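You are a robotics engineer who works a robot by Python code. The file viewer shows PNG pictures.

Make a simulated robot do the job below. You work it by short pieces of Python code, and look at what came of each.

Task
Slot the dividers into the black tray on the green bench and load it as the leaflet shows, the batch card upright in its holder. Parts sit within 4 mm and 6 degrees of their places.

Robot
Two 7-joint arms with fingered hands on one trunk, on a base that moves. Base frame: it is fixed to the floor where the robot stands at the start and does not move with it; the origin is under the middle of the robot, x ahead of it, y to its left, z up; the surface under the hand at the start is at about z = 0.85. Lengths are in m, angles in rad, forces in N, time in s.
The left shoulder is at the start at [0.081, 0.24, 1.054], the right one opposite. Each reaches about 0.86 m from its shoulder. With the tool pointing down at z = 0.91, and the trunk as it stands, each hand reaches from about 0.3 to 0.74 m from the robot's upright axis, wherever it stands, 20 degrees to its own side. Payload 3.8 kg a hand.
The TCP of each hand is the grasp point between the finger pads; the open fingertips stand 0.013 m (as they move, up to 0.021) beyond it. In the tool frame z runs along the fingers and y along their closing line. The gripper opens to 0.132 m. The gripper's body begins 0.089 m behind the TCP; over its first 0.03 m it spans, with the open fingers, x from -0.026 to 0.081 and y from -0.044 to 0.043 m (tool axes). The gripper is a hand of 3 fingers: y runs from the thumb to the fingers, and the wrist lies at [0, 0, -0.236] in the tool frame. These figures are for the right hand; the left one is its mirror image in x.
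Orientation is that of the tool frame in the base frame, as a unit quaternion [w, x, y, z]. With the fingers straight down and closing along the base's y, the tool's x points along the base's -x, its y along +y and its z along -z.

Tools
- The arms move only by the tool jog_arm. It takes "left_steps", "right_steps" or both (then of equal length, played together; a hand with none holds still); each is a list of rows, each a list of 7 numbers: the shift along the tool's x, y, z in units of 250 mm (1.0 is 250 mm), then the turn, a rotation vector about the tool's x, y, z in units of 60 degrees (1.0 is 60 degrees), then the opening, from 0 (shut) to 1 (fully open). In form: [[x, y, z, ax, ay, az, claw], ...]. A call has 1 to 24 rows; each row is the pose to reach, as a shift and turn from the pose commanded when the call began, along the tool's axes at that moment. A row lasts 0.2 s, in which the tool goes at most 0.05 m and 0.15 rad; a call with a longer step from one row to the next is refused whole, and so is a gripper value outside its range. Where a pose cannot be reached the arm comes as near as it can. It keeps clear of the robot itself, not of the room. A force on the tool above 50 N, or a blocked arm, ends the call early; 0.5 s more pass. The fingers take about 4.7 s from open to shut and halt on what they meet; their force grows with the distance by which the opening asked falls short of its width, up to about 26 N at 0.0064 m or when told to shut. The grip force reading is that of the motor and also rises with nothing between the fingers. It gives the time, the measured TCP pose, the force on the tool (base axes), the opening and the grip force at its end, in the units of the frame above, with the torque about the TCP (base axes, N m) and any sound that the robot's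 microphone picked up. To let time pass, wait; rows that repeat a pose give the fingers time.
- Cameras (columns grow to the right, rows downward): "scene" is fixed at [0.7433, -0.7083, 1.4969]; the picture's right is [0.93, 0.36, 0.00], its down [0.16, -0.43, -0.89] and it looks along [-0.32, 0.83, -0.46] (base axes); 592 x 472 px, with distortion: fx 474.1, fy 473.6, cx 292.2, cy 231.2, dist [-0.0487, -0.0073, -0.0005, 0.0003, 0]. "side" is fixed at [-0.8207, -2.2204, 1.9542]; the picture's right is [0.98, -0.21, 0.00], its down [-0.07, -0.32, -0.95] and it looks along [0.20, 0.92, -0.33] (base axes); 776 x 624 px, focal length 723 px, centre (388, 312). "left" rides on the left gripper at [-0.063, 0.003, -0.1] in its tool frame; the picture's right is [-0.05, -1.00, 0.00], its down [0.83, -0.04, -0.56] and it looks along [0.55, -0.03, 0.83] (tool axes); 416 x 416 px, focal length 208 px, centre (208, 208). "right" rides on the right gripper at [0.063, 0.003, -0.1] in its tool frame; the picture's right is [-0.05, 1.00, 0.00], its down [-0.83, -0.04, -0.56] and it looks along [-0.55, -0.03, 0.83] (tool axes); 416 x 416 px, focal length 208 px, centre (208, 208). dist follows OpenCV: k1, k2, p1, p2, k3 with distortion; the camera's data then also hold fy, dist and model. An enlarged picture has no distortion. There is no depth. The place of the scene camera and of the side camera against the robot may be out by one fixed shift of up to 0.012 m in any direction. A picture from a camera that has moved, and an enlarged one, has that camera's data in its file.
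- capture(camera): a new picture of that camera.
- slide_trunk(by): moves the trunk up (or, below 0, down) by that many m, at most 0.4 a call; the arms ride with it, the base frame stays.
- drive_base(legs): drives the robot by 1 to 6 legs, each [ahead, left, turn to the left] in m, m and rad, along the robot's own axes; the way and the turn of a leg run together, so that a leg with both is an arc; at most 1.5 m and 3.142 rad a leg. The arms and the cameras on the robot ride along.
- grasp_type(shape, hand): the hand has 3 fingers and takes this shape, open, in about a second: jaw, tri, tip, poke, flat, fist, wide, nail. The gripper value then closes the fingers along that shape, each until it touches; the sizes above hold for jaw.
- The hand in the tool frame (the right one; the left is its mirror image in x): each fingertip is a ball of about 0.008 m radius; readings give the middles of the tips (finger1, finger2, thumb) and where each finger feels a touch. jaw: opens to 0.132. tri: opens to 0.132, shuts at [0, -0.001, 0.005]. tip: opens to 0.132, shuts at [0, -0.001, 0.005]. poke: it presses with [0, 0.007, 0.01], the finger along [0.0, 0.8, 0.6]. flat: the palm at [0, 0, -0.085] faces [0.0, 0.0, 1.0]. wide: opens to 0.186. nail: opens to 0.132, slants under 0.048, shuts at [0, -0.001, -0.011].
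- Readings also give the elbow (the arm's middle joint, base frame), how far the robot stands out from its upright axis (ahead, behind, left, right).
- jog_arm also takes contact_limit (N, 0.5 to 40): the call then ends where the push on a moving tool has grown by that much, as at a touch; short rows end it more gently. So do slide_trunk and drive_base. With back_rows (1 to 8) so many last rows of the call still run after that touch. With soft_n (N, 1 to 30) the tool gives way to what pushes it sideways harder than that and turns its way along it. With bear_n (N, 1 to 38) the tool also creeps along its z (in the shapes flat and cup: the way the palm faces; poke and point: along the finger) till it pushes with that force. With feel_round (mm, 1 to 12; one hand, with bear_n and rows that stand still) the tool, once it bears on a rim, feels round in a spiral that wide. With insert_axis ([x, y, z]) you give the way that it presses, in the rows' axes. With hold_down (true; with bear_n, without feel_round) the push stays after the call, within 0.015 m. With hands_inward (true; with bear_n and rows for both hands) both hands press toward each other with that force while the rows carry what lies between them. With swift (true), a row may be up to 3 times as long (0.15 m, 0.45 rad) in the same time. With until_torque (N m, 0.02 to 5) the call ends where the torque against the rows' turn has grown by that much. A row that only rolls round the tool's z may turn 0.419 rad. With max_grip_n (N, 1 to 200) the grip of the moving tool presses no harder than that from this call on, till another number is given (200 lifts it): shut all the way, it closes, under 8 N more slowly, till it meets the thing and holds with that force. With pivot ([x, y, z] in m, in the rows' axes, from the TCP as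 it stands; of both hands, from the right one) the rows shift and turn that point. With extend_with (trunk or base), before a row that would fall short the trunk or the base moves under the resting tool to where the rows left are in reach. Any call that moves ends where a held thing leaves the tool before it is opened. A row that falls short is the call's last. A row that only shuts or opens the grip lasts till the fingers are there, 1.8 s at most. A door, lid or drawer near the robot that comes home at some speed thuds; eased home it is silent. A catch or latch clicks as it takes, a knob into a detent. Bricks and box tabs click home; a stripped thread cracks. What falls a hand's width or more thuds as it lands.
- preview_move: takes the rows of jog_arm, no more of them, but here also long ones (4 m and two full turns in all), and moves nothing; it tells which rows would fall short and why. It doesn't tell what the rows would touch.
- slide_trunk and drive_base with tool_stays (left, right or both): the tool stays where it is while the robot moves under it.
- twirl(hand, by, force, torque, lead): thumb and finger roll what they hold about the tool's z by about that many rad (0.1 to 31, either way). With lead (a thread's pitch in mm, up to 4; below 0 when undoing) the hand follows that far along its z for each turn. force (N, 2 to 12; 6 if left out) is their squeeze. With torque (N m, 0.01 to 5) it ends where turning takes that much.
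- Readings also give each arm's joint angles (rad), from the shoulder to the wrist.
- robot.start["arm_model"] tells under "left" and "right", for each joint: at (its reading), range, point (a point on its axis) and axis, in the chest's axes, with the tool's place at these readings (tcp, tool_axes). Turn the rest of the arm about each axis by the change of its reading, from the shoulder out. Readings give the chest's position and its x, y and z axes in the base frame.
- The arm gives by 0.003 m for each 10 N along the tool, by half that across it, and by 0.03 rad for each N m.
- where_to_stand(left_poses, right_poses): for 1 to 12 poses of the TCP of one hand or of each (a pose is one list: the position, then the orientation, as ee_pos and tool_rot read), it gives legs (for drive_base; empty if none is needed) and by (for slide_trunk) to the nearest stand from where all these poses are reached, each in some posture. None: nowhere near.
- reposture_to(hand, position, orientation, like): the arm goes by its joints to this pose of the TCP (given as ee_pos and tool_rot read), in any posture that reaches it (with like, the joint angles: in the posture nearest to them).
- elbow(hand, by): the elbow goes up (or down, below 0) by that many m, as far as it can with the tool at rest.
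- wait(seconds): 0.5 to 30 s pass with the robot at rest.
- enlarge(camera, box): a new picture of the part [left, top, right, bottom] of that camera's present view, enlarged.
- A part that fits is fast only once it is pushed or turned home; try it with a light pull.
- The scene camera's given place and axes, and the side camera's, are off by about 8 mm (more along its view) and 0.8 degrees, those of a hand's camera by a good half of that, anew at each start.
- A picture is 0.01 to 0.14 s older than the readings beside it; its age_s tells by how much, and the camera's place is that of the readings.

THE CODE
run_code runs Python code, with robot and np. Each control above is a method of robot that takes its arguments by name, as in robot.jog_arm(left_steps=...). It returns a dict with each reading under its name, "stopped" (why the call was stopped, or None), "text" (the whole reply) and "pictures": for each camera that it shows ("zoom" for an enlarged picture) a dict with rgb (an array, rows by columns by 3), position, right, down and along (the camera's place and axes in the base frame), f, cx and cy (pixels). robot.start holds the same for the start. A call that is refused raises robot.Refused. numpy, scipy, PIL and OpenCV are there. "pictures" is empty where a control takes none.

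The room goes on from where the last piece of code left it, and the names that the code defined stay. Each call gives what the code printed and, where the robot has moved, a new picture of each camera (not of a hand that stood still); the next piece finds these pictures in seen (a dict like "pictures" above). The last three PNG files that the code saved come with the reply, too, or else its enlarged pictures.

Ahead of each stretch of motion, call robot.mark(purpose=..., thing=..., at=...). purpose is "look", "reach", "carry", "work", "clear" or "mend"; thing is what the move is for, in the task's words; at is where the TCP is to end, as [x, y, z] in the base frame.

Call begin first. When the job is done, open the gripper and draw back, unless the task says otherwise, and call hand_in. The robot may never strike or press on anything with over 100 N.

Request:
begin()

```text
The code runs in /workdir/runs/start0.
time_s: 0.0
left_ee_pos: [0.3071, 0.4023, 1.1985]
left_tool_rot: [0.0, 0.0, 1.0, 0.0]
left_contact_force: [0.3, 0.4, 0.3]
left_moment: [0.01, -0.02, -0.03]
left_opening: 0.1321
left_finger_force: 0.0
left_shape: jaw
left_fingertips: [[-0.0126, 0.0736, 0.0057], [0.0119, 0.0742, 0.0051], [-0.0002, -0.0749, 0.0042]]
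left_joint angles: [1.005, 2.45, -0.012, 1.616, -0.682, 2.011, -1.265]
left_elbow: [0.0545, 0.4643, 1.2873]
right_ee_pos: [0.3028, 0.0232, 1.1783]
right_tool_rot: [0.0, 0.001, 1.0, 0.0]
right_contact_force: [0.1, 0.8, -0.3]
right_moment: [0.0, -0.02, 0.01]
right_opening: 0.1319
right_finger_force: 0.1
right_shape: jaw
right_fingertips: [[0.0117, 0.0742, 0.0055], [-0.012, 0.0743, 0.0052], [0.0003, -0.075, 0.0037]]
right_joint angles: [2.602, 0.648, -0.908, 1.614, 2.244, -2.011, 0.269]
right_elbow: [0.3497, -0.2363, 1.2712]
trunk travel left (down, up): [-0.364, 0.117]
robot x, y, heading: [0.0015, -0.0005, 0.002]
stands out: [0.423, 0.28, 0.538, 0.305]
chest position: [0.0426, 0.0006, 1.0635]
chest axes: [[0.8844, 0.0, -0.4668], [0.0, 1.0, 0.0], [0.4668, 0.0, 0.8844]]
at 0 s; pictures: scene, right, left, side
```

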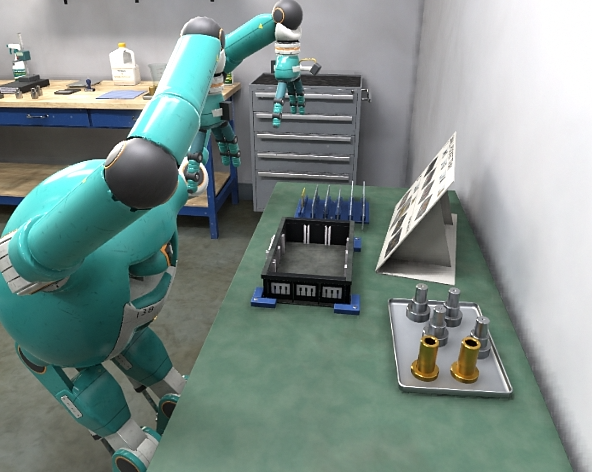

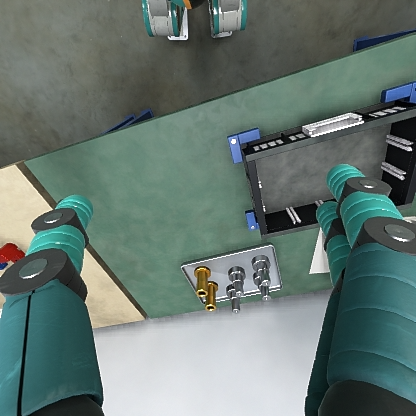

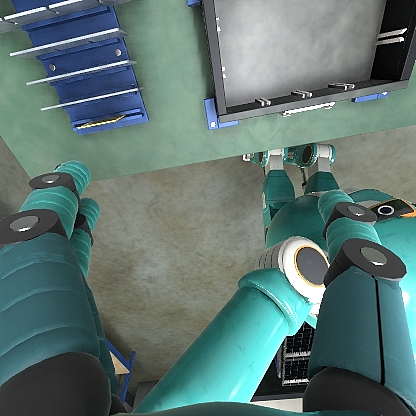

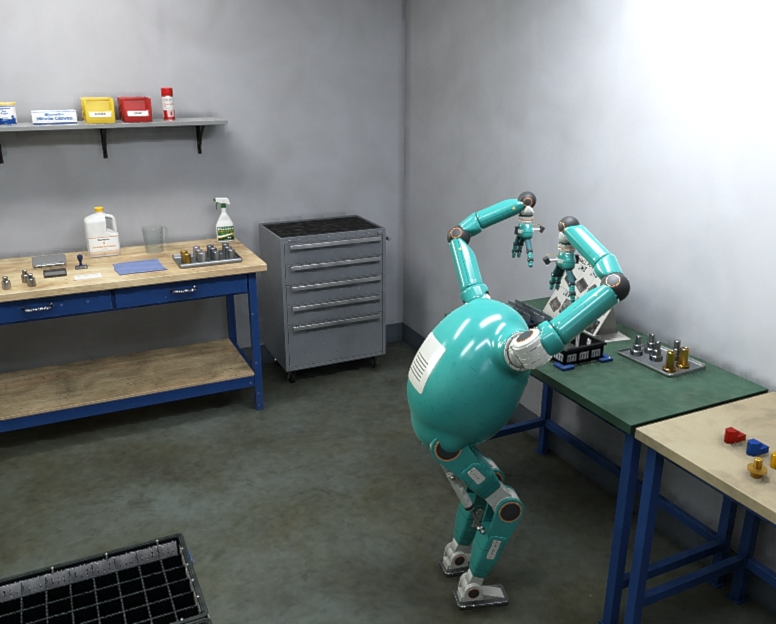

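```python
from PIL import Image
import cv2, json
print(robot.start.keys())
for k,p in robot.start['pictures'].items():
    print(k,{a:(b if a!='rgb' else b.shape) for a,b in p.items()})
print(robot.start['arm_model'])
def save(p,name,scale=1):
    im=Image.fromarray(p['rgb'] if isinstance(p,dict) else p)
    if scale!=1: im=im.resize((int(im.width*scale),int(im.height*scale)),Image.LANCZOS)
    im.save(name)
def zoom(cam,box,name=None):
    r=robot.enlarge(camera=cam,box=box)
    p=r['pictures']['zoom']
    if name: save(p,name)
    return p
z1=zoom('scene',[360,120,480,290],'a.png')
z2=zoom('scene',[240,170,390,320],'b.png')
z3=zoom('scene',[380,270,520,410],'c.png')
print({a:(b if a!='rgb' else b.shape) for a,b in z1.items()})
```

```text
dict_keys(['stopped', 'text', 'time_s', 'left_ee_pos', 'left_tool_rot', 'left_contact_force', 'left_moment', 'left_opening', 'left_finger_force', 'left_shape', 'left_fingertips', 'left_joint angles', 'left_elbow', 'right_ee_pos', 'right_tool_rot', 'right_contact_force', 'right_moment', 'right_opening', 'right_finger_force', 'right_shape', 'right_fingertips', 'right_joint angles', 'right_elbow', 'trunk travel left (down, up)', 'robot x, y, heading', 'stands out', 'chest position', 'chest axes', 'pictures', 'arm_model'])
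scene {'position': array([ 0.7433, -0.7083,  1.4969]), 'right': array([0.9331, 0.3596, 0.    ]), 'down': array([ 0.1643, -0.4264, -0.8895]), 'along': array([-0.3198,  0.83  , -0.457 ]), 'f': 474.1, 'cx': 292.2, 'cy': 231.2, 'fy': 473.6, 'dist': array([-0.0487, -0.0073, -0.0005,  0.0003,  0.    ]), 'model': 'radial', 'age_s': 0.054, 'rgb': (472, 592, 3)}
right {'position': array([0.2411, 0.0284, 1.2776]), 'right': array([0.0535, 0.9986, 0.001 ]), 'down': array([ 0.8306, -0.0451,  0.5551]), 'along': array([ 0.5543, -0.0289, -0.8318]), 'f': 207.8, 'cx': 208.0, 'cy': 208.0, 'age_s': 0.036, 'rgb': (416, 416, 3)}
left {'position': array([0.3702, 0.4054, 1.2991]), 'right': array([ 5.270e-02, -9.987e-01, -1.000e-04]), 'down': array([-0.8306, -0.0439,  0.5552]), 'along': array([-0.5544, -0.0292, -0.8317]), 'f': 207.8, 'cx': 208.0, 'cy': 208.0, 'age_s': 0.052, 'rgb': (416, 416, 3)}
side {'position': array([-0.8207, -2.2204,  1.9542]), 'right': array([ 0.9777, -0.2101,  0.    ]), 'down': array([-0.0686, -0.3193, -0.9452]), 'along': array([ 0.1986,  0.9241, -0.3266]), 'f': 723.2, 'cx': 388.0, 'cy': 312.0, 'age_s': 0.054, 'rgb': (624, 776, 3)}
{'left': {'at': [1.00514, 2.45131, -0.01222, 1.61548, -0.68207, 2.00992, -1.26467], 'range': [[-1.15192, 2.96706], [-0.40143, 2.56563], [-2.56563, 2.56563], [0.03491, 2.51327], [-2.86234, 2.86234], [-2.00713, 2.00713], [-3.00197, 3.00197]], 'point': [[0.02, 0.1739, 0.0], [0.0372, 0.2401, 0.009], [-0.0076, 0.309, 0.0601], [-0.0959, 0.4625, 0.203], [-0.0551, 0.4572, 0.2938], [0.0592, 0.402, 0.4514], [0.0848, 0.402, 0.4028]], 'axis': [[0.0, -0.9553, -0.2955], [0.536, -0.2495, 0.8065], [0.463, -0.712, -0.5279], [0.6993, 0.6594, -0.276], [-0.5647, 0.273, -0.7788], [0.2666, 0.9535, 0.1408], [-0.4668, -0.0001, 0.8844]], 'slides': [False, False, False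, False, False, False, False], 'tcp': [0.1695, 0.402, 0.2424], 'tool_axes': [[-0.8844, 0.0001, -0.4668], [0.0001, 1.0, 0.0001], [0.4668, 0.0001, -0.8844]]}, 'right': {'at': [2.60194, 0.64787, -0.90757, 1.61391, 2.24362, -2.0101, 0.2693], 'range': [[-1.15192, 2.96706], [-0.40143, 2.56563], [-2.56563, 2.56563], [0.03491, 2.51327], [-2.86234, 2.86234], [-2.00713, 2.00713], [-3.00197, 3.00197]], 'point': [[0.02, -0.1739, 0.0], [0.0305, -0.2317, 0.0362], [0.0772, -0.2402, 0.1205], [0.1747, -0.2341, 0.3261], [0.1494, -0.1525, 0.3775], [0.0663, 0.024, 0.4312], [0.0919, 0.0241, 0.3826]], 'axis': [[0.0, -0.9553, 0.2955], [0.8579, -0.1519, -0.4909], [0.4831, -0.0873, 0.8712], [-0.7838, -0.4865, 0.3859], [-0.4107, 0.8723, 0.2656], [0.8528, 0.2644, 0.4504], [0.4667, 0.0015, -0.8844]], 'slides': [False, False, False, False, False, False, False], 'tcp': [0.1766, 0.0243, 0.2222], 'tool_axes': [[-0.8844, 0.0018, -0.4667], [0.0009, 1.0, 0.0021], [0.4667, 0.0015, -0.8844]]}}
{'position': array([ 0.7433, -0.7083,  1.4969]), 'right': array([0.9331, 0.3596, 0.    ]), 'down': array([ 0.1643, -0.4264, -0.8895]), 'along': array([-0.3198,  0.83  , -0.457 ]), 'f': 1313.5, 'cx': -61.0, 'cy': 311.4, 'age_s': 0.054, 'rgb': (476, 592, 3)}
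at 0 s; pictures: a.png, b.png, c.png
```

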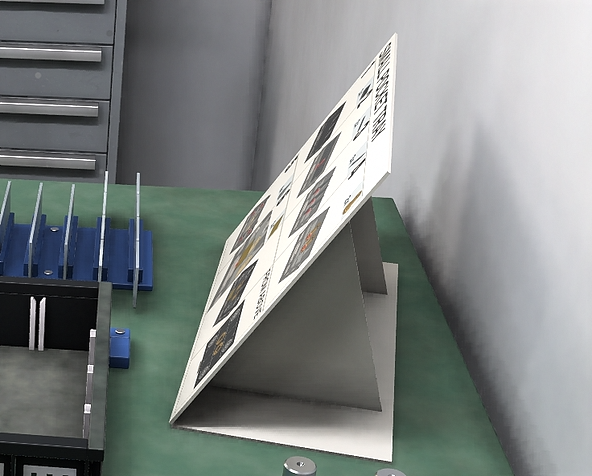

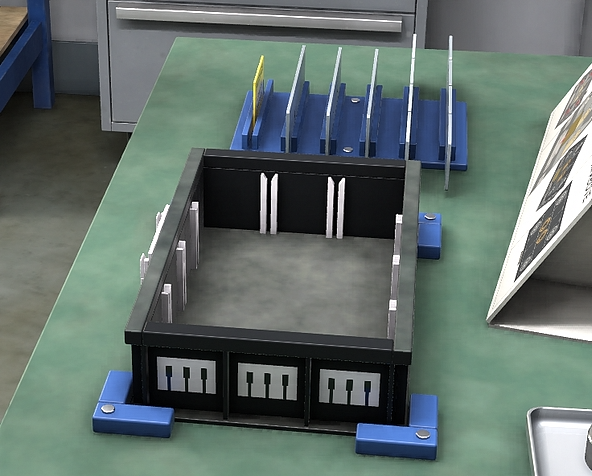

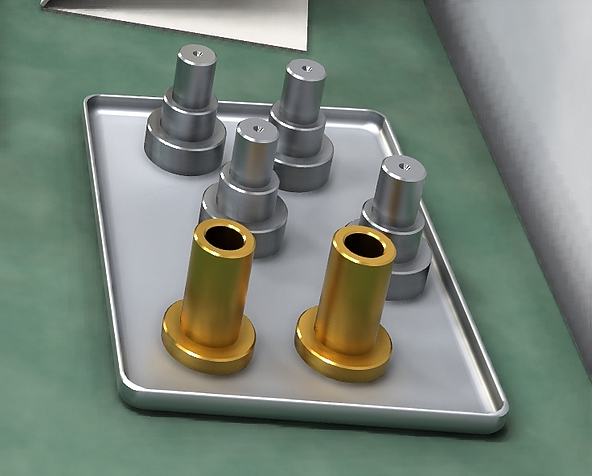

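```python
z=zoom('side',[530,240,640,350],'a.png')
z=zoom('right',[220,80,416,276],'b.png')
z=zoom('left',[0,0,160,160],'c.png')
print({a:(b if a!='rgb' else b.shape) for a,b in z.items()})
```

```text
{'position': array([0.3702, 0.4054, 1.2991]), 'right': array([ 5.270e-02, -9.987e-01, -1.000e-04]), 'down': array([-0.8306, -0.0439,  0.5552]), 'along': array([-0.5544, -0.0292, -0.8317]), 'f': 540.4, 'cx': 540.8, 'cy': 540.8, 'age_s': 0.052, 'rgb': (416, 416, 3)}
at 0 s; pictures: a.png, b.png, c.png
```

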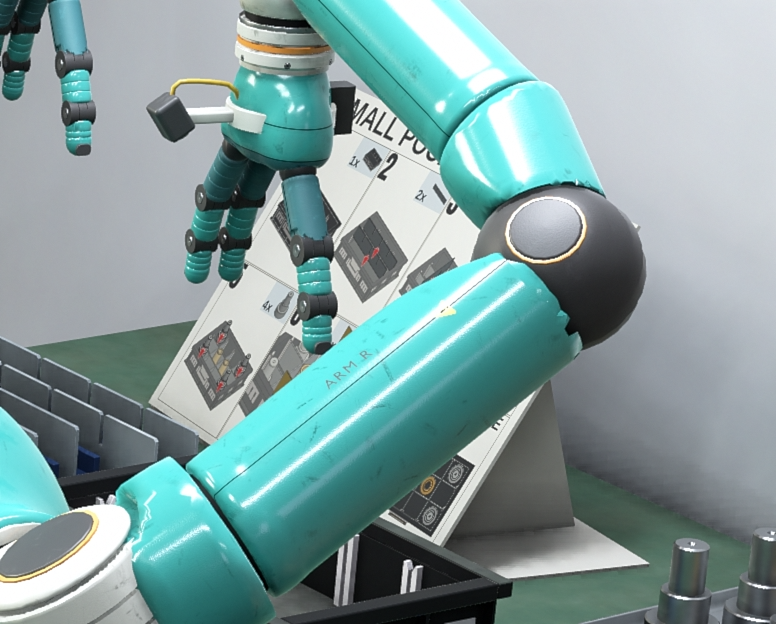

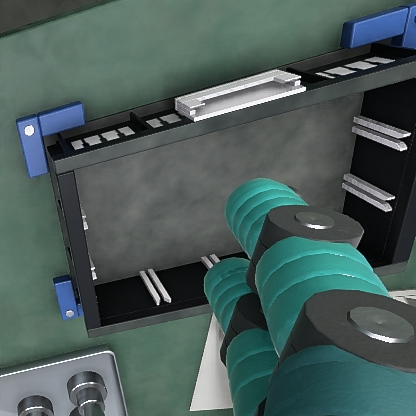

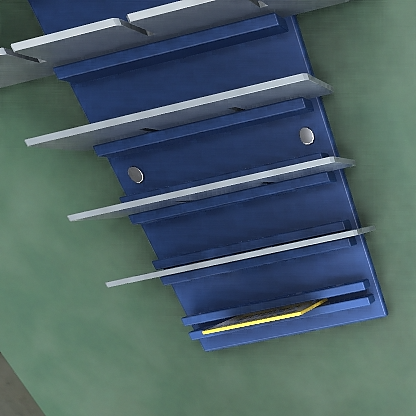

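```python
def ray(p,u,v):
    x=(u-p['cx'])/p['f']; y=(v-p['cy'])/p.get('fy',p['f'])
    if 'dist' in p and p['dist'] is not None:
        pts=cv2.undistortPoints(np.array([[[x,y]]],float),np.eye(3),np.array(p['dist']))
        x,y=pts[0,0]
    d=np.array(p['along'])+x*np.array(p['right'])+y*np.array(p['down'])
    return np.array(p['position']),d/np.linalg.norm(d)
def hit(p,u,v,z):
    o,d=ray(p,u,v); return o+d*(z-o[2])/d[2]
def proj(p,X):
    X=np.atleast_2d(X)-np.array(p['position'])
    x=X@np.array(p['right']);y=X@np.array(p['down']);z=X@np.array(p['along'])
    x=x/z;y=y/z
    if 'dist' in p and p['dist'] is not None:
        k1,k2,p1,p2,k3=p['dist']; r2=x*x+y*y; g=1+k1*r2+k2*r2*r2+k3*r2**3
        x,y=x*g+2*p1*x*y+p2*(r2+2*x*x),y*g+p1*(r2+2*y*y)+2*p2*x*y
    return np.stack([p['cx']+p['f']*x,p['cy']+p.get('fy',p['f'])*y],1)
def tri(obs):
    A=np.zeros((3,3));b=np.zeros(3);R=[]
    for p,u,v in obs:
        o,d=ray(p,u,v);M=np.eye(3)-np.outer(d,d);A+=M;b+=M@o;R.append((o,M))
    X=np.linalg.solve(A,b)
    return X,[float(np.linalg.norm(M@(X-o))) for o,M in R]
def mosaic(cam,box,k=6):
    # stitched enlarged view, returns a picture dict
    base=robot.start['pictures'][cam]; H,W=base['rgb'].shape[:2]
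    w=W/k;h=H/k
    tiles=[]
    xs=np.arange(box[0],box[2],w*0.85); ys=np.arange(box[1],box[3],h*0.85)
    for y in ys:
        for x in xs:
            x0=min(x,W-w-1);y0=min(y,H-h-1)
            tiles.append(zoom(cam,[int(x0),int(y0),int(x0+w+0.5),int(y0+h+0.5)]))
    t0=tiles[0]; f=base['f']*k
    out=dict(t0); out['f']=f; out['cx']=t0['cx']*f/t0['f']; out['cy']=t0['cy']*f/t0['f']
    OW=int((box[2]-box[0])*k);OH=int((box[3]-box[1])*k)
    acc=np.zeros((OH,OW,3));wt=np.zeros((OH,OW))
    for t in tiles:
        s=f/t['f']; M=np.array([[s,0,out['cx']-s*t['cx']],[0,s,out['cy']-s*t['cy']]])
        acc+=cv2.warpAffine(t['rgb'].astype(np.float32),M,(OW,OH)); wt+=cv2.warpAffine(np.ones(t['rgb'].shape[:2],np.float32),M,(OW,OH))
    out['rgb']=np.clip(acc/np.maximum(wt,1e-6)[...,None],0,255).astype(np.uint8)
    return out
ML=mosaic('scene',[365,122,470,290]); save(ML,'a.png')
print(ML['rgb'].shape)
```

```text
(1008, 630, 3)
at 0 s; pictures: a.png
```

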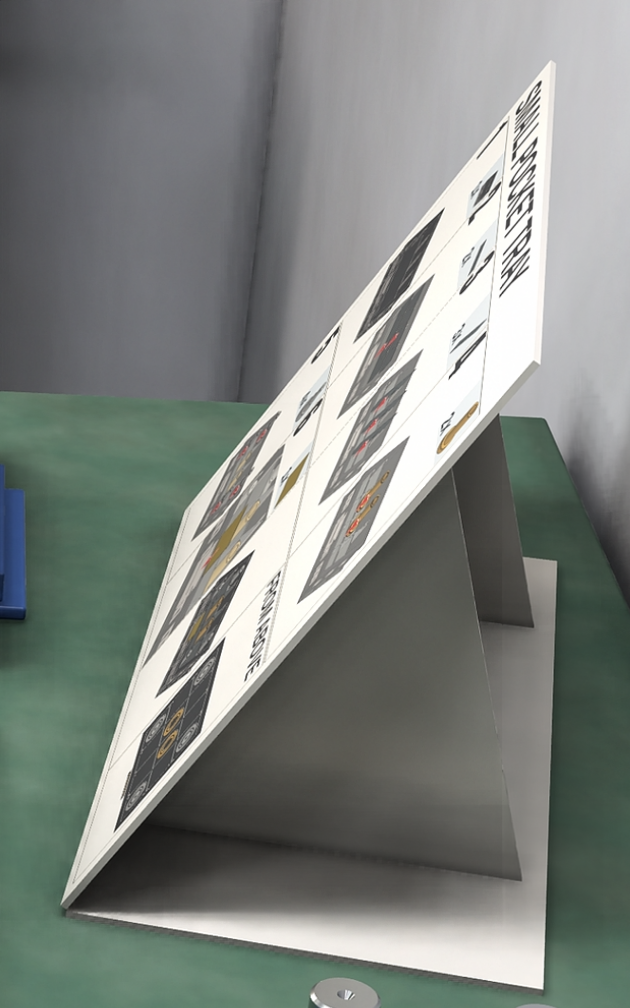

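```python
src=np.float32([[551,61],[534,360],[62,905],[185,511]])
dst=np.float32([[0,0],[1400,0],[1400,1000],[0,1000]])
Hm=cv2.getPerspectiveTransform(src,dst)
save(cv2.warpPerspective(ML['rgb'],Hm,(1400,1000),flags=cv2.INTER_CUBIC),'a.png')
print(hit(ML,62,905,0.853),hit(ML,185,511,0.853),hit(ML,543,989,0.852),hit(ML,557,560,0.852))
```

```text
[0.57144468 0.32812632 0.853     ] [0.54738155 0.75757261 0.853     ] [0.76700266 0.33658719 0.852     ] [0.7438278  0.76714023 0.852     ]
at 0 s; pictures: a.png
```

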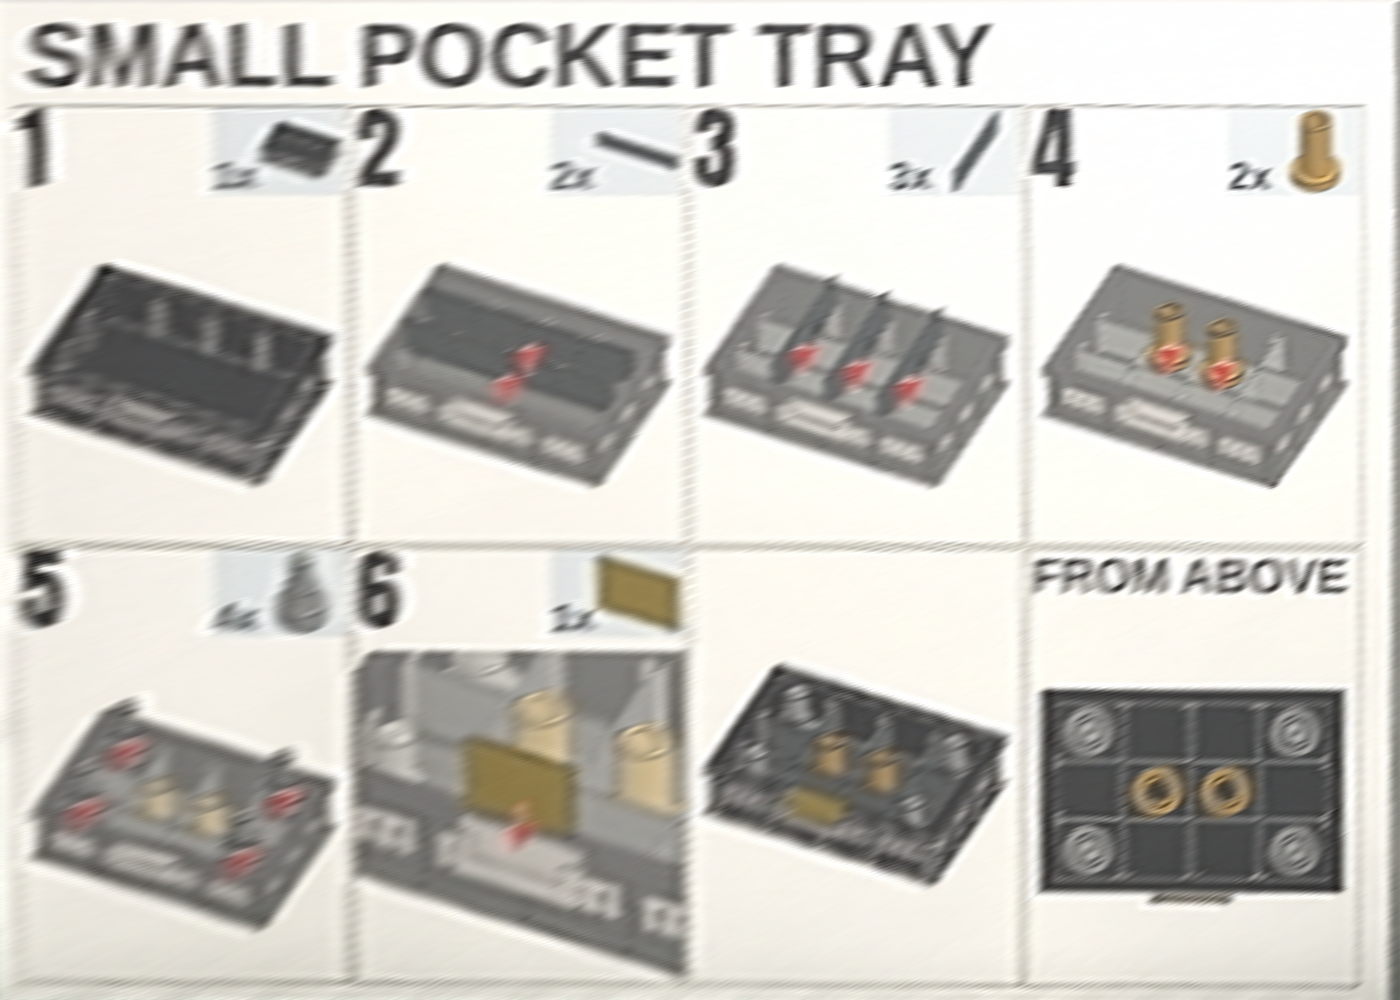

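```python
P0=robot.start['pictures']
def ortho(p,z,x0,x1,y0,y1,res=0.001):
    # picture up = +x, picture left = +y
    xs=np.arange(x1,x0,-res);ys=np.arange(y1,y0,-res)
    X,Y=np.meshgrid(xs,ys,indexing='ij')
    P=np.stack([X.ravel(),Y.ravel(),np.full(X.size,z)],1)
    uv=proj(p,P).astype(np.float32)
    return cv2.remap(p['rgb'],uv[:,0].reshape(X.shape),uv[:,1].reshape(X.shape),cv2.INTER_LINEAR)
MS=mosaic('scene',[235,170,525,410],6)
MR=mosaic('right',[170,70,416,325],5)
MLf=mosaic('left',[0,0,416,150],5)
save(MS,'a.png');save(MR,'b.png');save(MLf,'c.png')
```

```text
at 0 s; pictures: a.png, b.png
```

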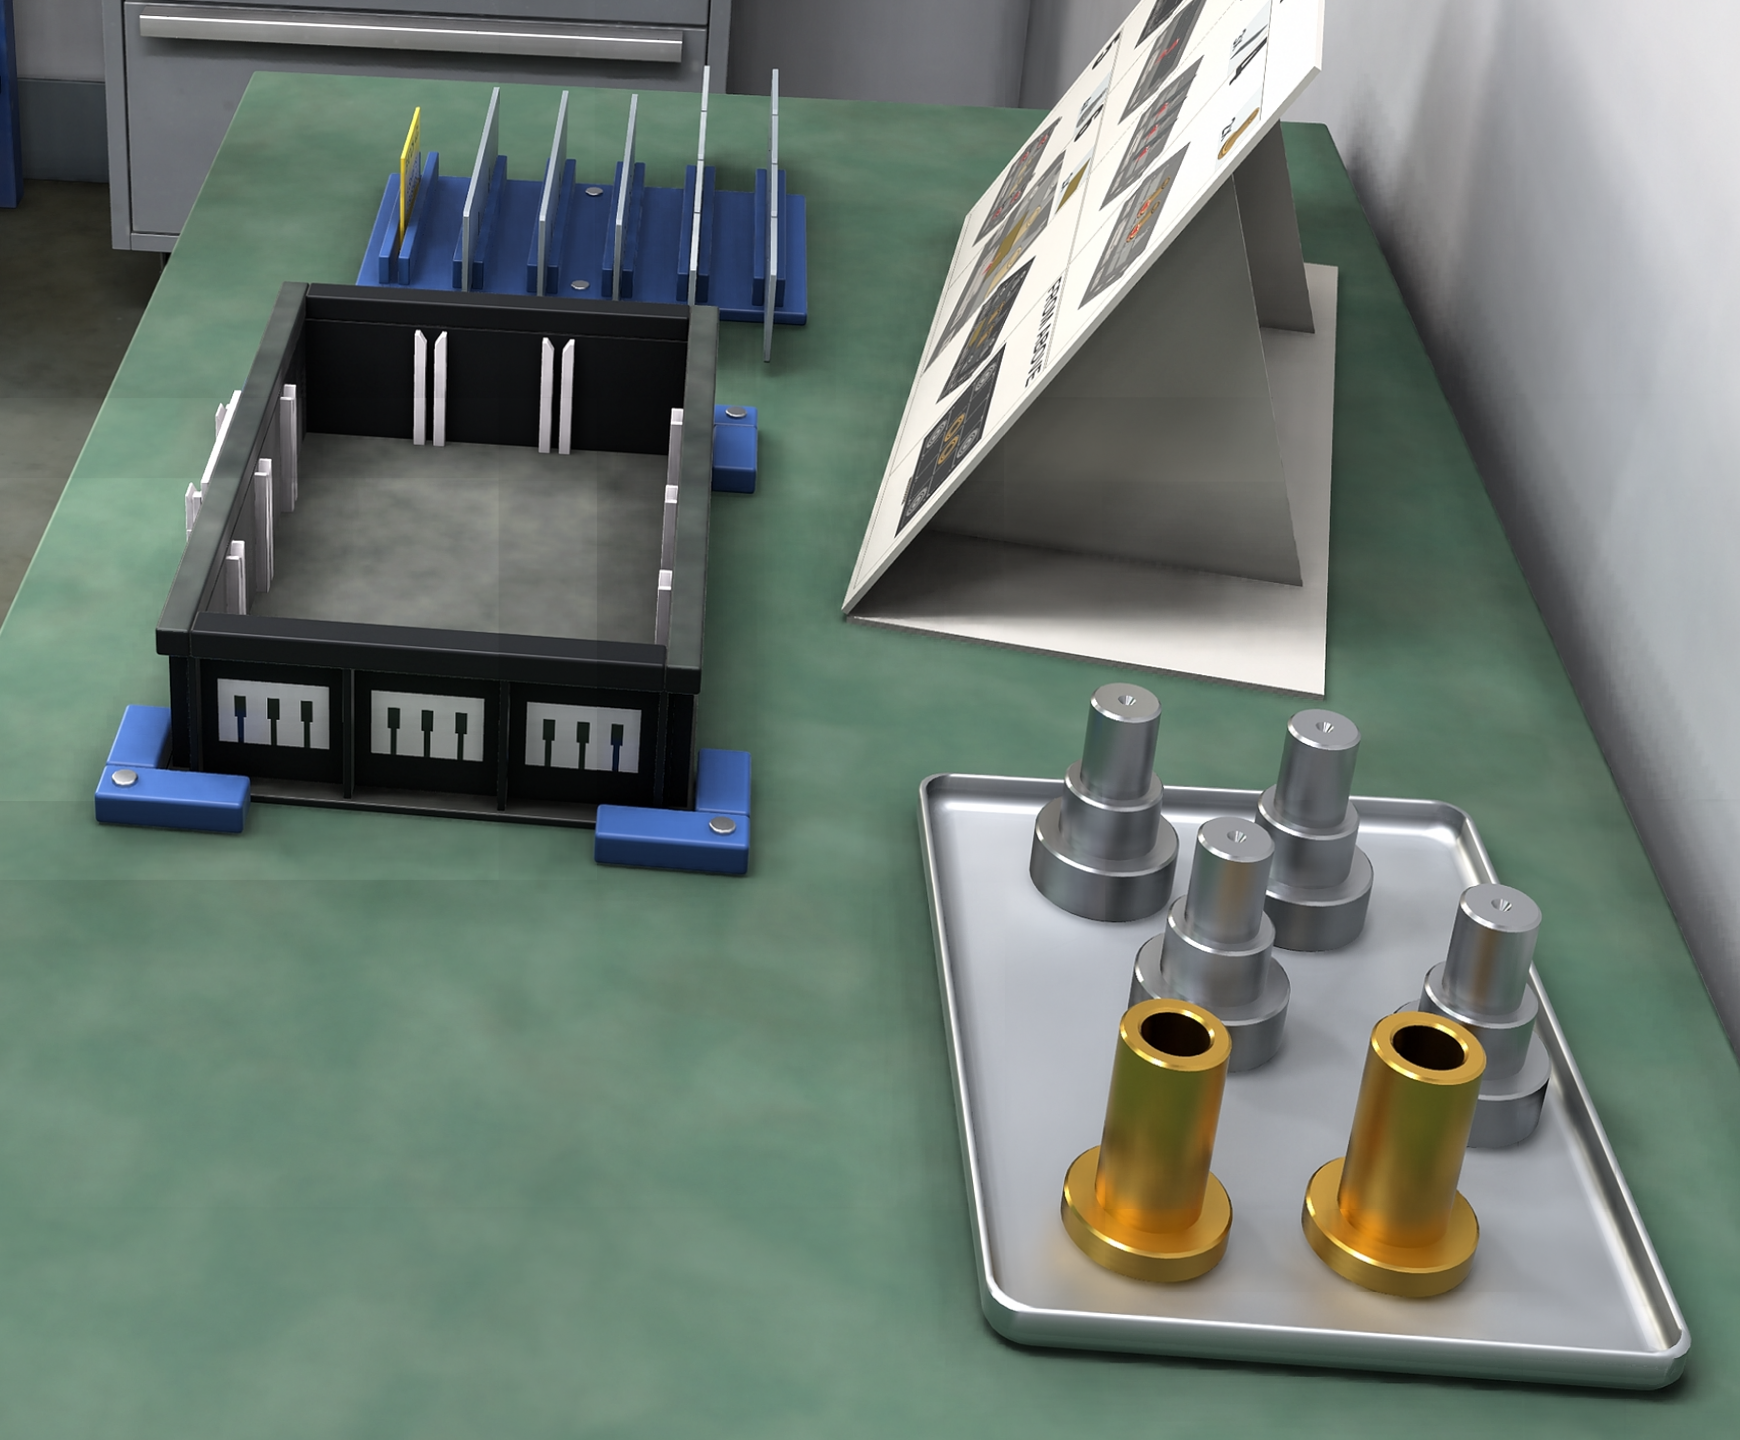

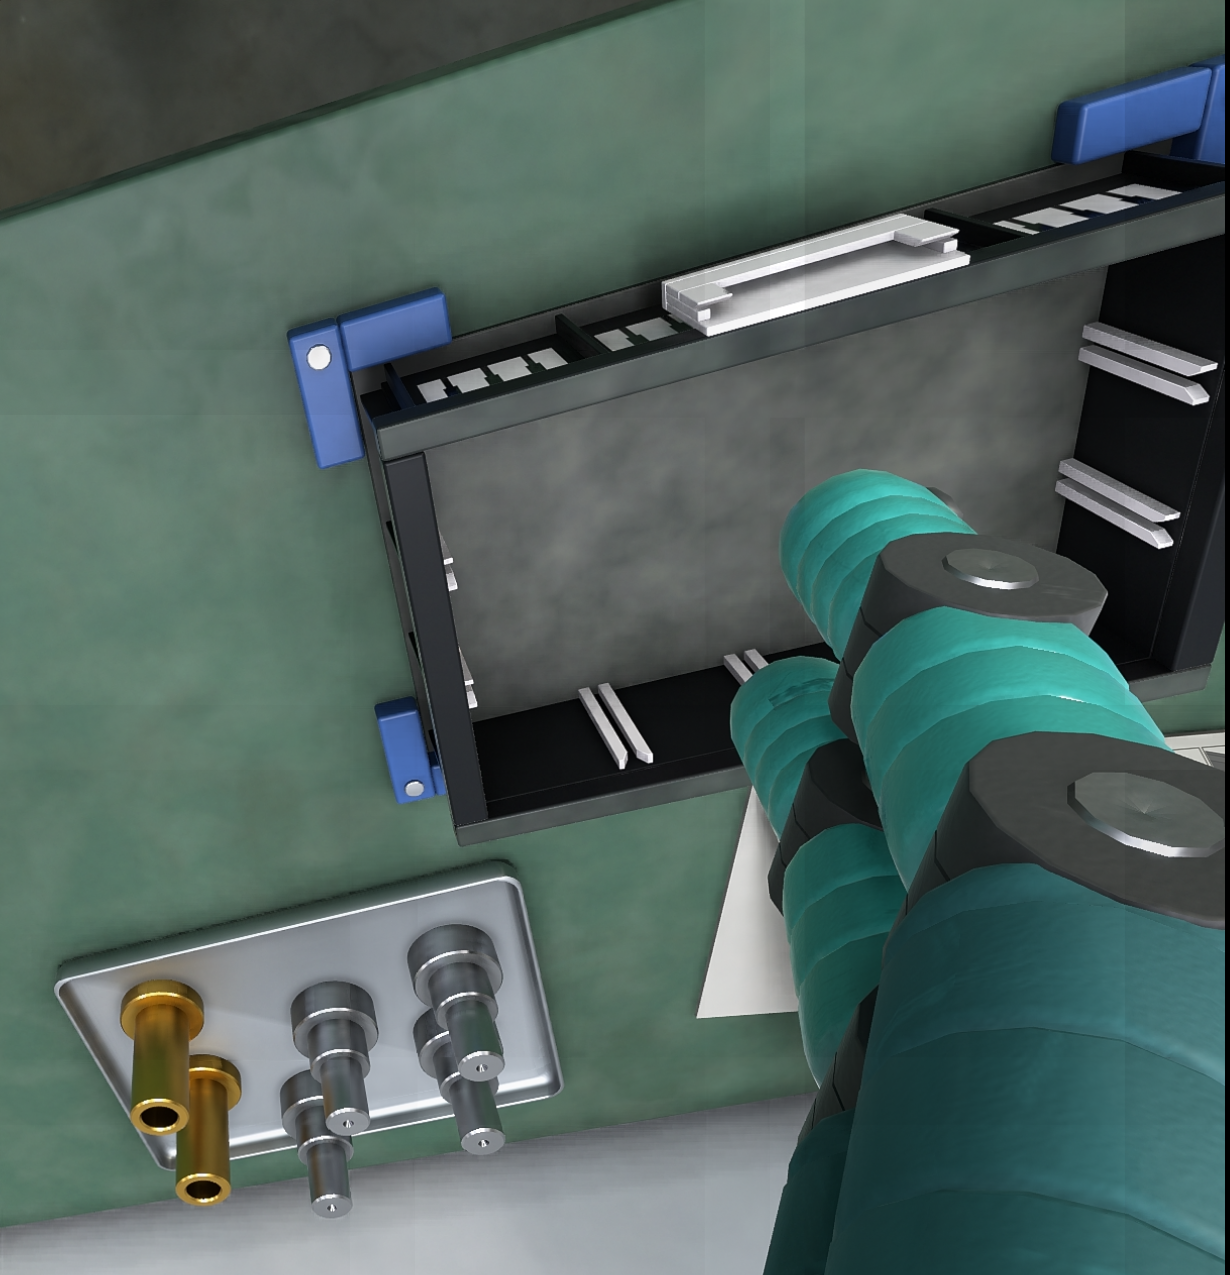

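```python
MLa=mosaic('left',[0,0,170,150],6)
MLb=mosaic('left',[180,0,416,150],6)
MSd=mosaic('side',[500,280,715,390],6)
save(MLa,'a.png');save(MLb,'b.png');save(MSd,'c.png')
```

```text
at 0 s; pictures: a.png, b.png, c.png
```

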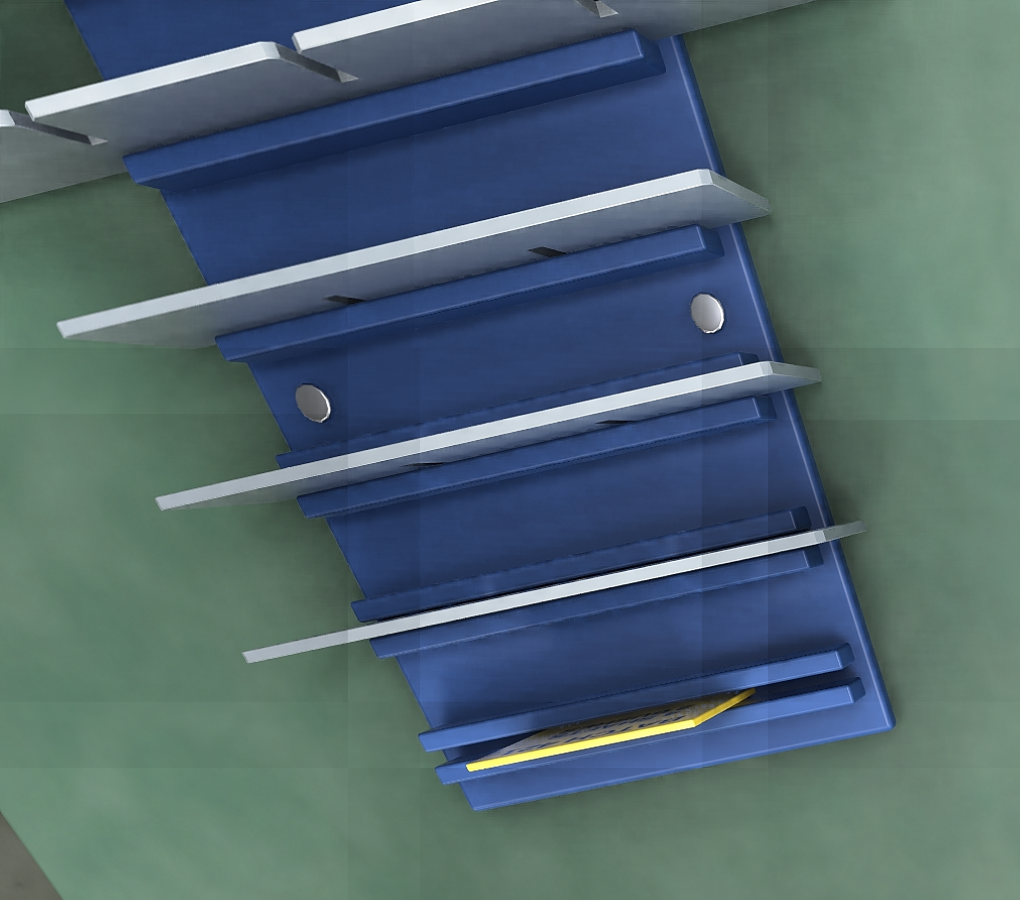

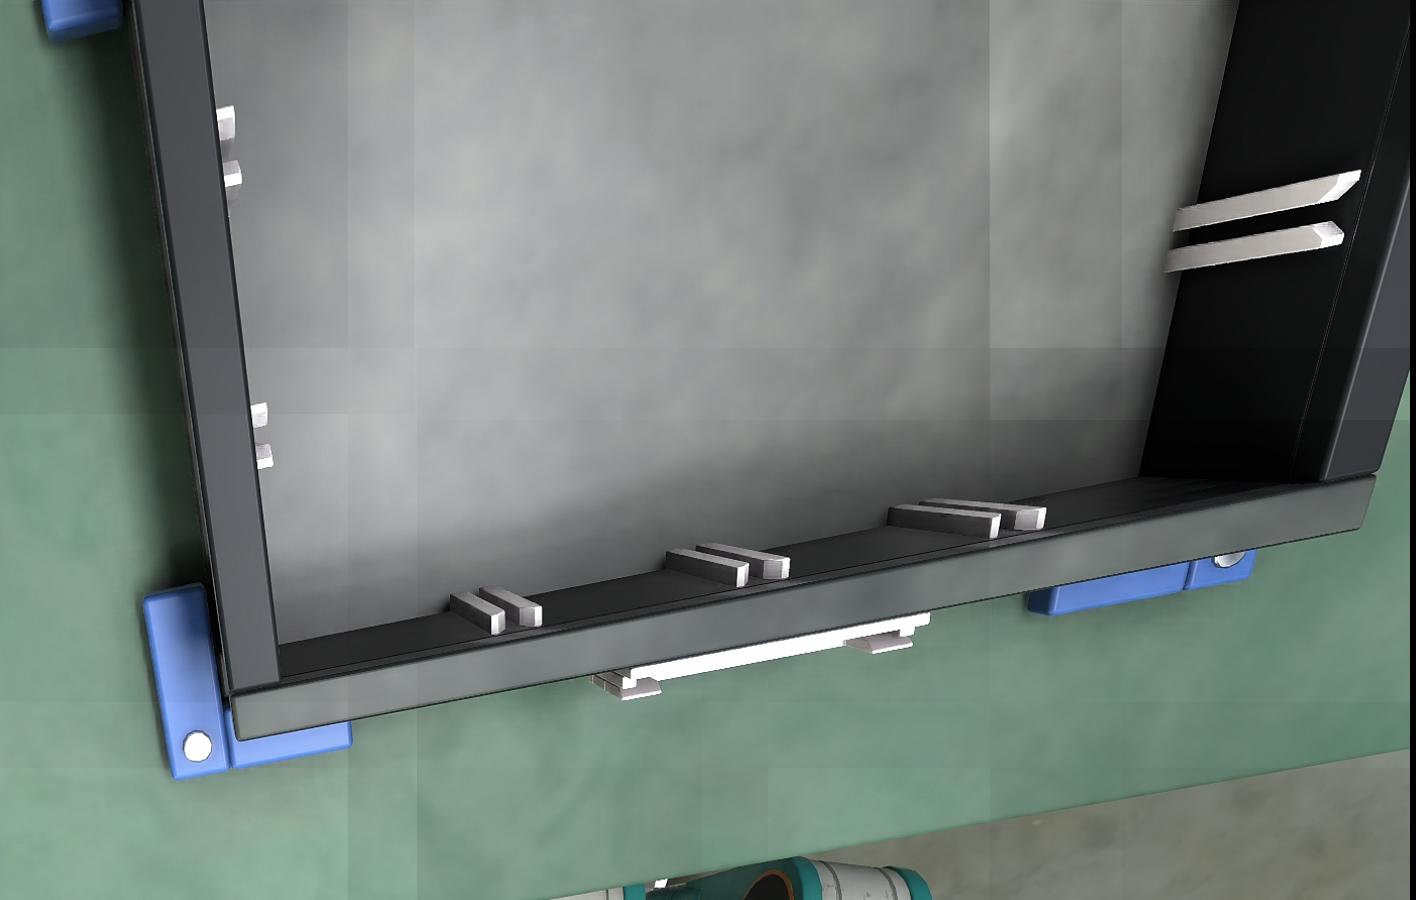

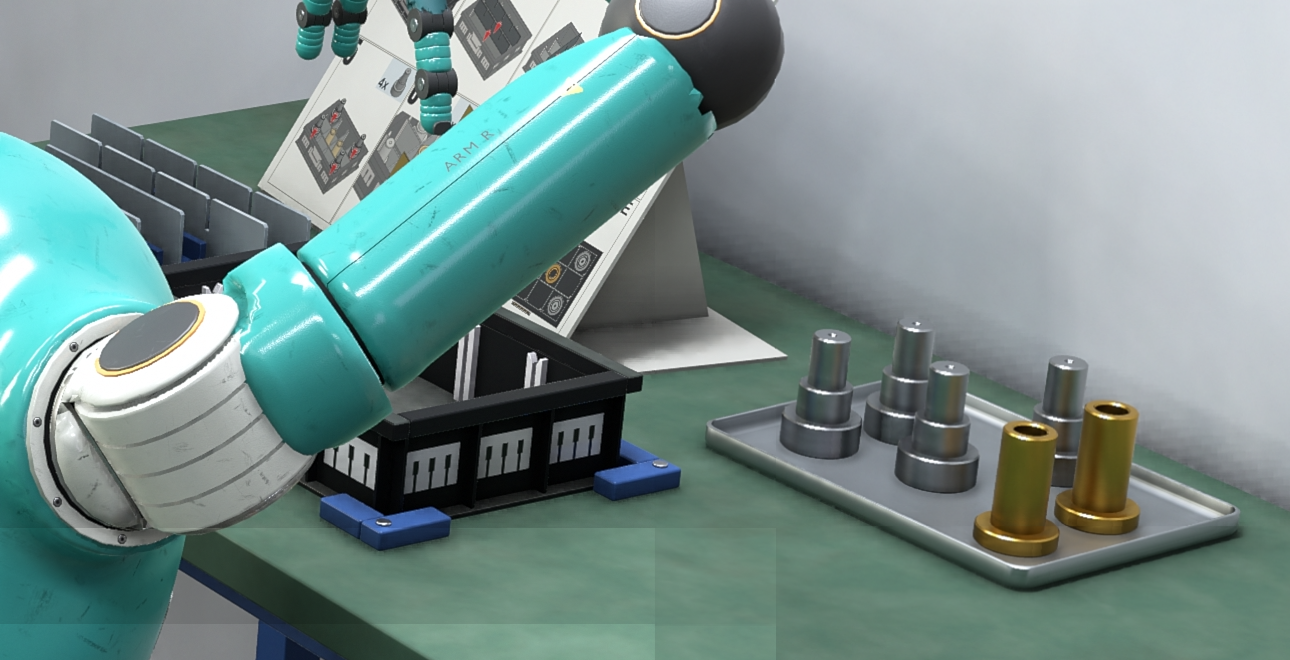

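```python
from scipy.spatial.transform import Rotation as Rot, Slerp
from scipy.optimize import least_squares
def q2R(q): return Rot.from_quat([q[1],q[2],q[3],q[0]]).as_matrix()
def R2q(R):
    q=Rot.from_matrix(R).as_quat(); return [float(q[3]),float(q[0]),float(q[1]),float(q[2])]
for m,c in [(MS,'scene'),(ML,'scene'),(MR,'right'),(MLa,'left'),(MLb,'left'),(MSd,'side')]: m['cam']=c
CAL={c:np.zeros(6) for c in ['scene','side','left','right']}
def cor(p,cal=None):
    cal=CAL if cal is None else cal
    c=cal[p['cam']]
    Rm=np.stack([p['right'],p['down'],p['along']],1)
    U,_,Vt=np.linalg.svd(Rm);Rm=U@Vt
    R2=Rm@Rot.from_rotvec(c[3:]).as_matrix()
    q=dict(p); q['position']=np.array(p['position'])+Rm@c[:3]; q['right'],q['down'],q['along']=R2.T
    return q
OBS={
'Snr':[(MS,124.5,777),(MR,318.5,357),(MSd,383,522)],
'Sfr':[(MS,722,824.5),(MR,414.5,789),(MSd,660.5,464)],
'Sfl':[(MS,735,411.5)],
'Snl':[(MLb,197.5,746)],
'R1':[(MS,580,285),(MLa,707,313)],
'R2':[(MS,593.5,191),(MLa,312,402)],
'A':[(MS,1126,700.5),(MR,481,1068),(MSd,832.5,334)],
'B':[(MS,1325,727),(MR,483.5,1142),(MSd,917,322)],
'C':[(MS,1236,836),(MR,348.5,1123),(MSd,950,367)],
'D':[(MS,1501,905),(MR,332,1207),(MSd,1068.5,360)],
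'E':[(MS,1176,1032),(MR,159.5,1116),(MSd,1030.5,430)],
'F':[(MS,1429,1046),(MR,203,1188.5),(MSd,1111.5,409)],
'Cnr':[(MS,157,629),(MR,380,431),(MLb,1361,528)],
'Cfr':[(MS,701,669),(MR,461,845),(MSd,642,375)],
'Cnl':[(MS,284,282),(MLb,237,741)],
'Cfl':[(MS,718,307),(MR,1208,689)],
's1l':[(MS,496.5,88),(MLa,245,657)],
's1r':[(MS,466,209),(MLa,818,537)],
's2l':[(MS,565,91.5),(MLa,158,503)],
's2r':[(MS,542,217),(MLa,768,368)],
's3l':[(MS,634,95),(MLa,60,330)],
's3r':[(MS,618.5,222),(MLa,706,176)],
'kl':[(MS,417.5,108),(MLa,467,767)],
'kr':[(MS,402.5,155),(MLa,693,723)],
}
def model_pts(g):
    cx,cy,yaw,zs,su,sv,zc,cu,cv,zA,zE=g
    u=np.array([np.cos(yaw),np.sin(yaw),0]);v=np.array([-np.sin(yaw),np.cos(yaw),0]);o=np.array([cx,cy,0]);Z=np.array([0,0,1.])
    d={}
    for n,a,b in [('nr',-1,-1),('fr',1,-1),('fl',1,1),('nl',-1,1)]:
        d['S'+n]=o+a*su*u+b*sv*v+zs*Z; d['C'+n]=o+a*cu*u+b*cv*v+zc*Z
    return d
cams=['scene','side','left','right']
g0=np.array([0.43,0.2,0.24,0.865,0.11,0.16,0.925,0.1,0.15,0.93,0.93])
free=[k for k in OBS if k not in model_pts(g0)]
X0=np.array([tri(OBS[k])[0] for k in free])
def unpack(x):
    cal={c:x[6*i:6*i+6] for i,c in enumerate(cams)}; g=x[24:35]; pts=model_pts(g)
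    for i,k in enumerate(free): pts[k]=x[35+3*i:38+3*i]
    return cal,g,pts
def res(x,verbose=False):
    cal,g,pts=unpack(x);r=[]
    cache={}
    for k,L in OBS.items():
        for p,u,v in L:
            if id(p) not in cache: cache[id(p)]=cor(p,cal)
            e=proj(cache[id(p)],pts[k])[0]-[u,v]
            if verbose: print(k,p['cam'],e.round(1),end='; ')
            r+=list(e/1.2)
    for c in cams:
        s=(0.009,0.012) if c in('scene','side') else (0.003,0.006)
        r+=list(cal[c][:3]/s[0])+list(cal[c][3:]/s[1])
    for k in 'ABCD': r.append((pts[k][2]-g[9])/0.0002)
    for k in 'EF': r.append((pts[k][2]-g[10])/0.0002)
    r.append((pts['R1'][2]-pts['R2'][2])/0.0002)
    zz=np.array([pts[k][2] for k in ['s1l','s1r','s2l','s2r','s3l','s3r']]); r+=list((zz-zz.mean())/0.0005)
    return np.array(r)
sol=least_squares(res,np.r_[np.zeros(24),g0,X0.ravel()],x_scale=0.01)
cal,g,pts=unpack(sol.x);res(sol.x,True)
np.set_printoptions(precision=4,suppress=True,linewidth=150)
print();print(cal,g,np.degrees(g[2]))
for k in pts: print(k,pts[k])
print(np.sqrt(np.diag(np.linalg.inv(sol.jac.T@sol.jac)))[24:35])
CAL=cal
```

```text
Snr scene [ 0.2 -0.5]; Snr right [1.1 0.6]; Snr side [0.4 0.2]; Sfr scene [0.7 0.6]; Sfr right [ 0.3 -0.5]; Sfr side [-0.3 -0.7]; Sfl scene [0.6 0.4]; Snl left [-1.2  0.3]; R1 scene [-0.7 -0.1]; R1 left [-0.1 -0.3]; R2 scene [0.1 0.2]; R2 left [-0.   0.1]; A scene [ 0.2 -0. ]; A right [ 0.  -0.3]; A side [-0.   0.3]; B scene [-0.1 -0. ]; B right [0.  0.7]; B side [-0.3  0.6]; C scene [0.2 0. ]; C right [-0.4 -0.3]; C side [-0.4 -0.9]; D scene [ 0.1 -0.4]; D right [-0.1 -0.5]; D side [0.5 0.4]; E scene [-0.   0.2]; E right [0.1 0.4]; E side [-0.4 -0. ]; F scene [-0.1  0. ]; F right [0.2 0. ]; F side [ 0.2 -0. ]; Cnr scene [ 0.4 -0.5]; Cnr right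 [-0.9 -0.9]; Cnr left [0.4 0.3]; Cfr scene [-0.8  0. ]; Cfr right [0.1 1. ]; Cfr side [0.3 0.2]; Cnl scene [-0.8 -0.1]; Cnl left [ 0.5 -0.5]; Cfl scene [-0.9  0.7]; Cfl right [-0.2 -0.3]; s1l scene [-0.  -0.7]; s1l left [ 0.1 -0.1]; s1r scene [-0.1  1.9]; s1r left [-0.4  0.1]; s2l scene [ 0.5 -0.7]; s2l left [0.2 0.1]; s2r scene [-0.2  0. ]; s2r left [-0.  -0.1]; s3l scene [ 0.4 -0.6]; s3l left [0.1 0.1]; s3r scene [ 0.  -0.5]; s3r left [ 0.1 -0. ]; kl scene [0.4 0. ]; kl left [0.  0.2]; kr scene [-0. -0.]; kr left [-0. -0.]; 
{'scene': array([-0.0001,  0.0086, -0.004 , -0.0007,  0.0015,  0.0004]), 'side': array([ 0.0029, -0.0005,  0.003 , -0.0026,  0.0031, -0.0005]), 'left': array([-0.0003,  0.0007, -0.0036,  0.0015,  0.0107,  0.0047]), 'right': array([ 0.0001, -0.0032,  0.0011,  0.0033, -0.0008,  0.0002])} [0.4274 0.2548 0.23   0.8696 0.1109 0.1613 0.9284 0.0991 0.1493 0.9366 0.9339] 13.175311540836873
Snr [0.3562 0.0725 0.8696]
Cnr [0.365  0.0869 0.9284]
Sfr [0.5722 0.1231 0.8696]
Cfr [0.558  0.132  0.9284]
Sfl [0.4987 0.4372 0.8696]
Cfl [0.4899 0.4228 0.9284]
Snl [0.2827 0.3866 0.8696]
Cnl [0.2969 0.3776 0.9284]
R1 [0.3882 0.5538 0.864 ]
R2 [0.361  0.6711 0.864 ]
A [0.7039 0.1535 0.9366]
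B [0.7696 0.1614 0.9366]
C [0.7473 0.0865 0.9366]
D [0.8279 0.0795 0.9366]
E [ 0.74   -0.015   0.9339]
F [0.8099 0.0053 0.9339]
s1l [0.3001 0.682  0.9123]
s1r [0.3387 0.5164 0.913 ]
s2l [0.3372 0.6905 0.9123]
s2r [0.3758 0.524  0.9125]
s3l [0.3739 0.699  0.9123]
s3r [0.4128 0.5328 0.9123]
kl [0.2743 0.6252 0.9177]
kr [0.2906 0.5561 0.9202]
[0.0024 0.0023 0.0032 0.0028 0.0004 0.0007 0.0027 0.0004 0.0007 0.0028 0.0028]
at 0 s; pictures: none, as the robot has not moved
```

```python
TR={'o':np.array([g[0],g[1],0.]),'yaw':g[2]}
def Rz(a): return Rot.from_rotvec([0,0,a]).as_matrix()
def T2B(p): return TR['o']+np.asarray(p,float)@Rz(TR['yaw']).T
def B2T(p): return (np.asarray(p,float)-TR['o'])@Rz(TR['yaw'])
def triT(obs):
    X,e=tri([(cor(p),u,v) for p,u,v in obs]); return (B2T(X)*1000).round(1),np.round(np.array(e)*1000,1)
def hitT(p,u,v,axis,val):
    o,d=ray(cor(p),u,v); o=B2T(o); d=d@Rz(TR['yaw'])
    return ((o+d*(val-o[axis])/d[axis])*1000).round(1)
for k in free: print(k,(B2T(pts[k])*1000).round(1))
print('left wall tips')
print(triT([(MS,417,332),(MR,1216,368),(MLb,272,466)]))
print(triT([(MS,446,334),(MR,1203,404),(MLb,267,403)]))
print(triT([(MS,544,339),(MR,1177,516),(MLb,242,183)]))
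print(triT([(MS,574,341),(MR,1166,547),(MLb,234,106)]))
print('left wall bottoms')
print(triT([(MS,424,444),(MR,1083,337)]),triT([(MS,444,446),(MR,1078,359)]))
print(triT([(MS,550,452),(MR,1059,471)]),triT([(MS,570,454),(MR,1056,490)]))
print('inner rim')
zc=g[6]
for p,u,v in [(MS,309,297),(MS,689,319),(MS,198,613),(MS,666,646),(MLb,279,680),(MLb,1322,479),(MR,424,453),(MR,486,817)]:
    print(hitT(p,u,v,2,zc))
print('floor corner',triT([(MS,304,432),(MLb,280,646)]), triT([(MR,1106,268),(MS,304,432)]))
print('near wall guides')
print(triT([(MS,295,385),(MLb,491,612)]),triT([(MS,271,459),(MLb,736,565)]),triT([(MS,244,541),(MLb,991,516)]))
print('long dividers')
for p,u,v in [(MS,707,67),(MS,694,270),(MS,775.5,70),(MS,773.5,276),(MS,704,113),(MS,701,160),(MS,698,213),(MLa,30,110),(MLa,270,50),(MLa,297,42),(MLa,10,118)]:
    print(hitT(p,u,v,2,0.9123))
print(triT([(MS,707,67),(MSd,53,120)]),triT([(MS,775.5,70),(MSd,94,114)]),triT([(MS,694,270),(MSd,266,224)]),triT([(MS,773.5,276),(MSd,310,217)]))
print(hitT(MS,767,361,1,0.227))
```

```text
R1 [ 29.9 300.  864. ]
R2 [ 30.2 420.5 864. ]
A [ 246.1 -161.7  936.6]
B [ 311.8 -168.9  936.6]
C [ 273.  -236.8  936.6]
D [ 349.9 -262.   936.6]
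E [ 242.9 -334.   933.9]
F [ 315.5 -330.1  933.9]
s1l [-26.6 445.  912.3]
s1r [-26.8 274.9 913. ]
s2l [ 11.4 444.8 912.3]
s2r [ 11.1 273.8 912.5]
s3l [ 49.1 444.6 912.3]
s3r [ 49.1 274.  912.3]
kl [-64.7 395.5 917.7]
kr [-64.6 324.5 920.2]
left wall tips
(array([-35.5, 130.7, 916.6]), array([0.7, 0.7, 0.5]))
(array([-22.1, 130.1, 916.3]), array([0.4, 0.7, 0.4]))
(array([ 22. , 130.5, 916.7]), array([0.7, 0.7, 0.5]))
(array([ 35.6, 130.2, 916.3]), array([0.7, 0.9, 0.4]))
left wall bottoms
(array([-31.2, 128.4, 859.4]), array([0.6, 0.6])) (array([-22. , 128.5, 858.8]), array([0.7, 0.7]))
(array([ 26.9, 128.9, 859.1]), array([0.8, 0.8])) (array([ 36.1, 129.4, 858.5]), array([0.8, 0.8]))
inner rim
[-85.  135.2 928.4]
[ 86.9 136.  928.4]
[ -86.2 -136.8  928.4]
[  86.4 -135.7  928.4]
[-85.5 135.7 928.4]
[ -85.4 -135.3  928.4]
[ -86.6 -135.8  928.4]
[  85.3 -136.5  928.4]
floor corner (array([-87.1, 129.8, 861.3]), array([0.2, 0.2])) (array([-76.2, 105.8, 882.7]), array([9.7, 9.7]))
near wall guides
(array([-81.5,  74.2, 914.9]), array([0.7, 0.7])) (array([-81.6,   7.2, 914.7]), array([0.5, 0.5])) (array([-81.7, -60.2, 914.6]), array([0.5, 0.5]))
long dividers
[ 87.5 491.8 912.3]
[ 87.6 222.5 912.3]
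[125.6 492.4 912.3]
[125.2 220.9 912.3]
[ 87.5 422.8 912.3]
[ 87.6 357.6 912.3]
[ 87.8 289.7 912.3]
[ 87.1 423.1 912.3]
[ 86.9 362.5 912.3]
[ 87.1 355.7 912.3]
[ 86.7 428.6 912.3]
(array([ 87.5, 492.8, 911.3]), array([0.6, 0.6])) (array([125.6, 493.1, 911. ]), array([0.9, 0.9])) (array([ 87.6, 226.2, 911.2]), array([0.6, 0.6])) (array([125.3, 224.8, 911.2]), array([0.7, 0.7]))
[125.4 227.  863.9]
at 0 s; pictures: none, as the robot has not moved
```

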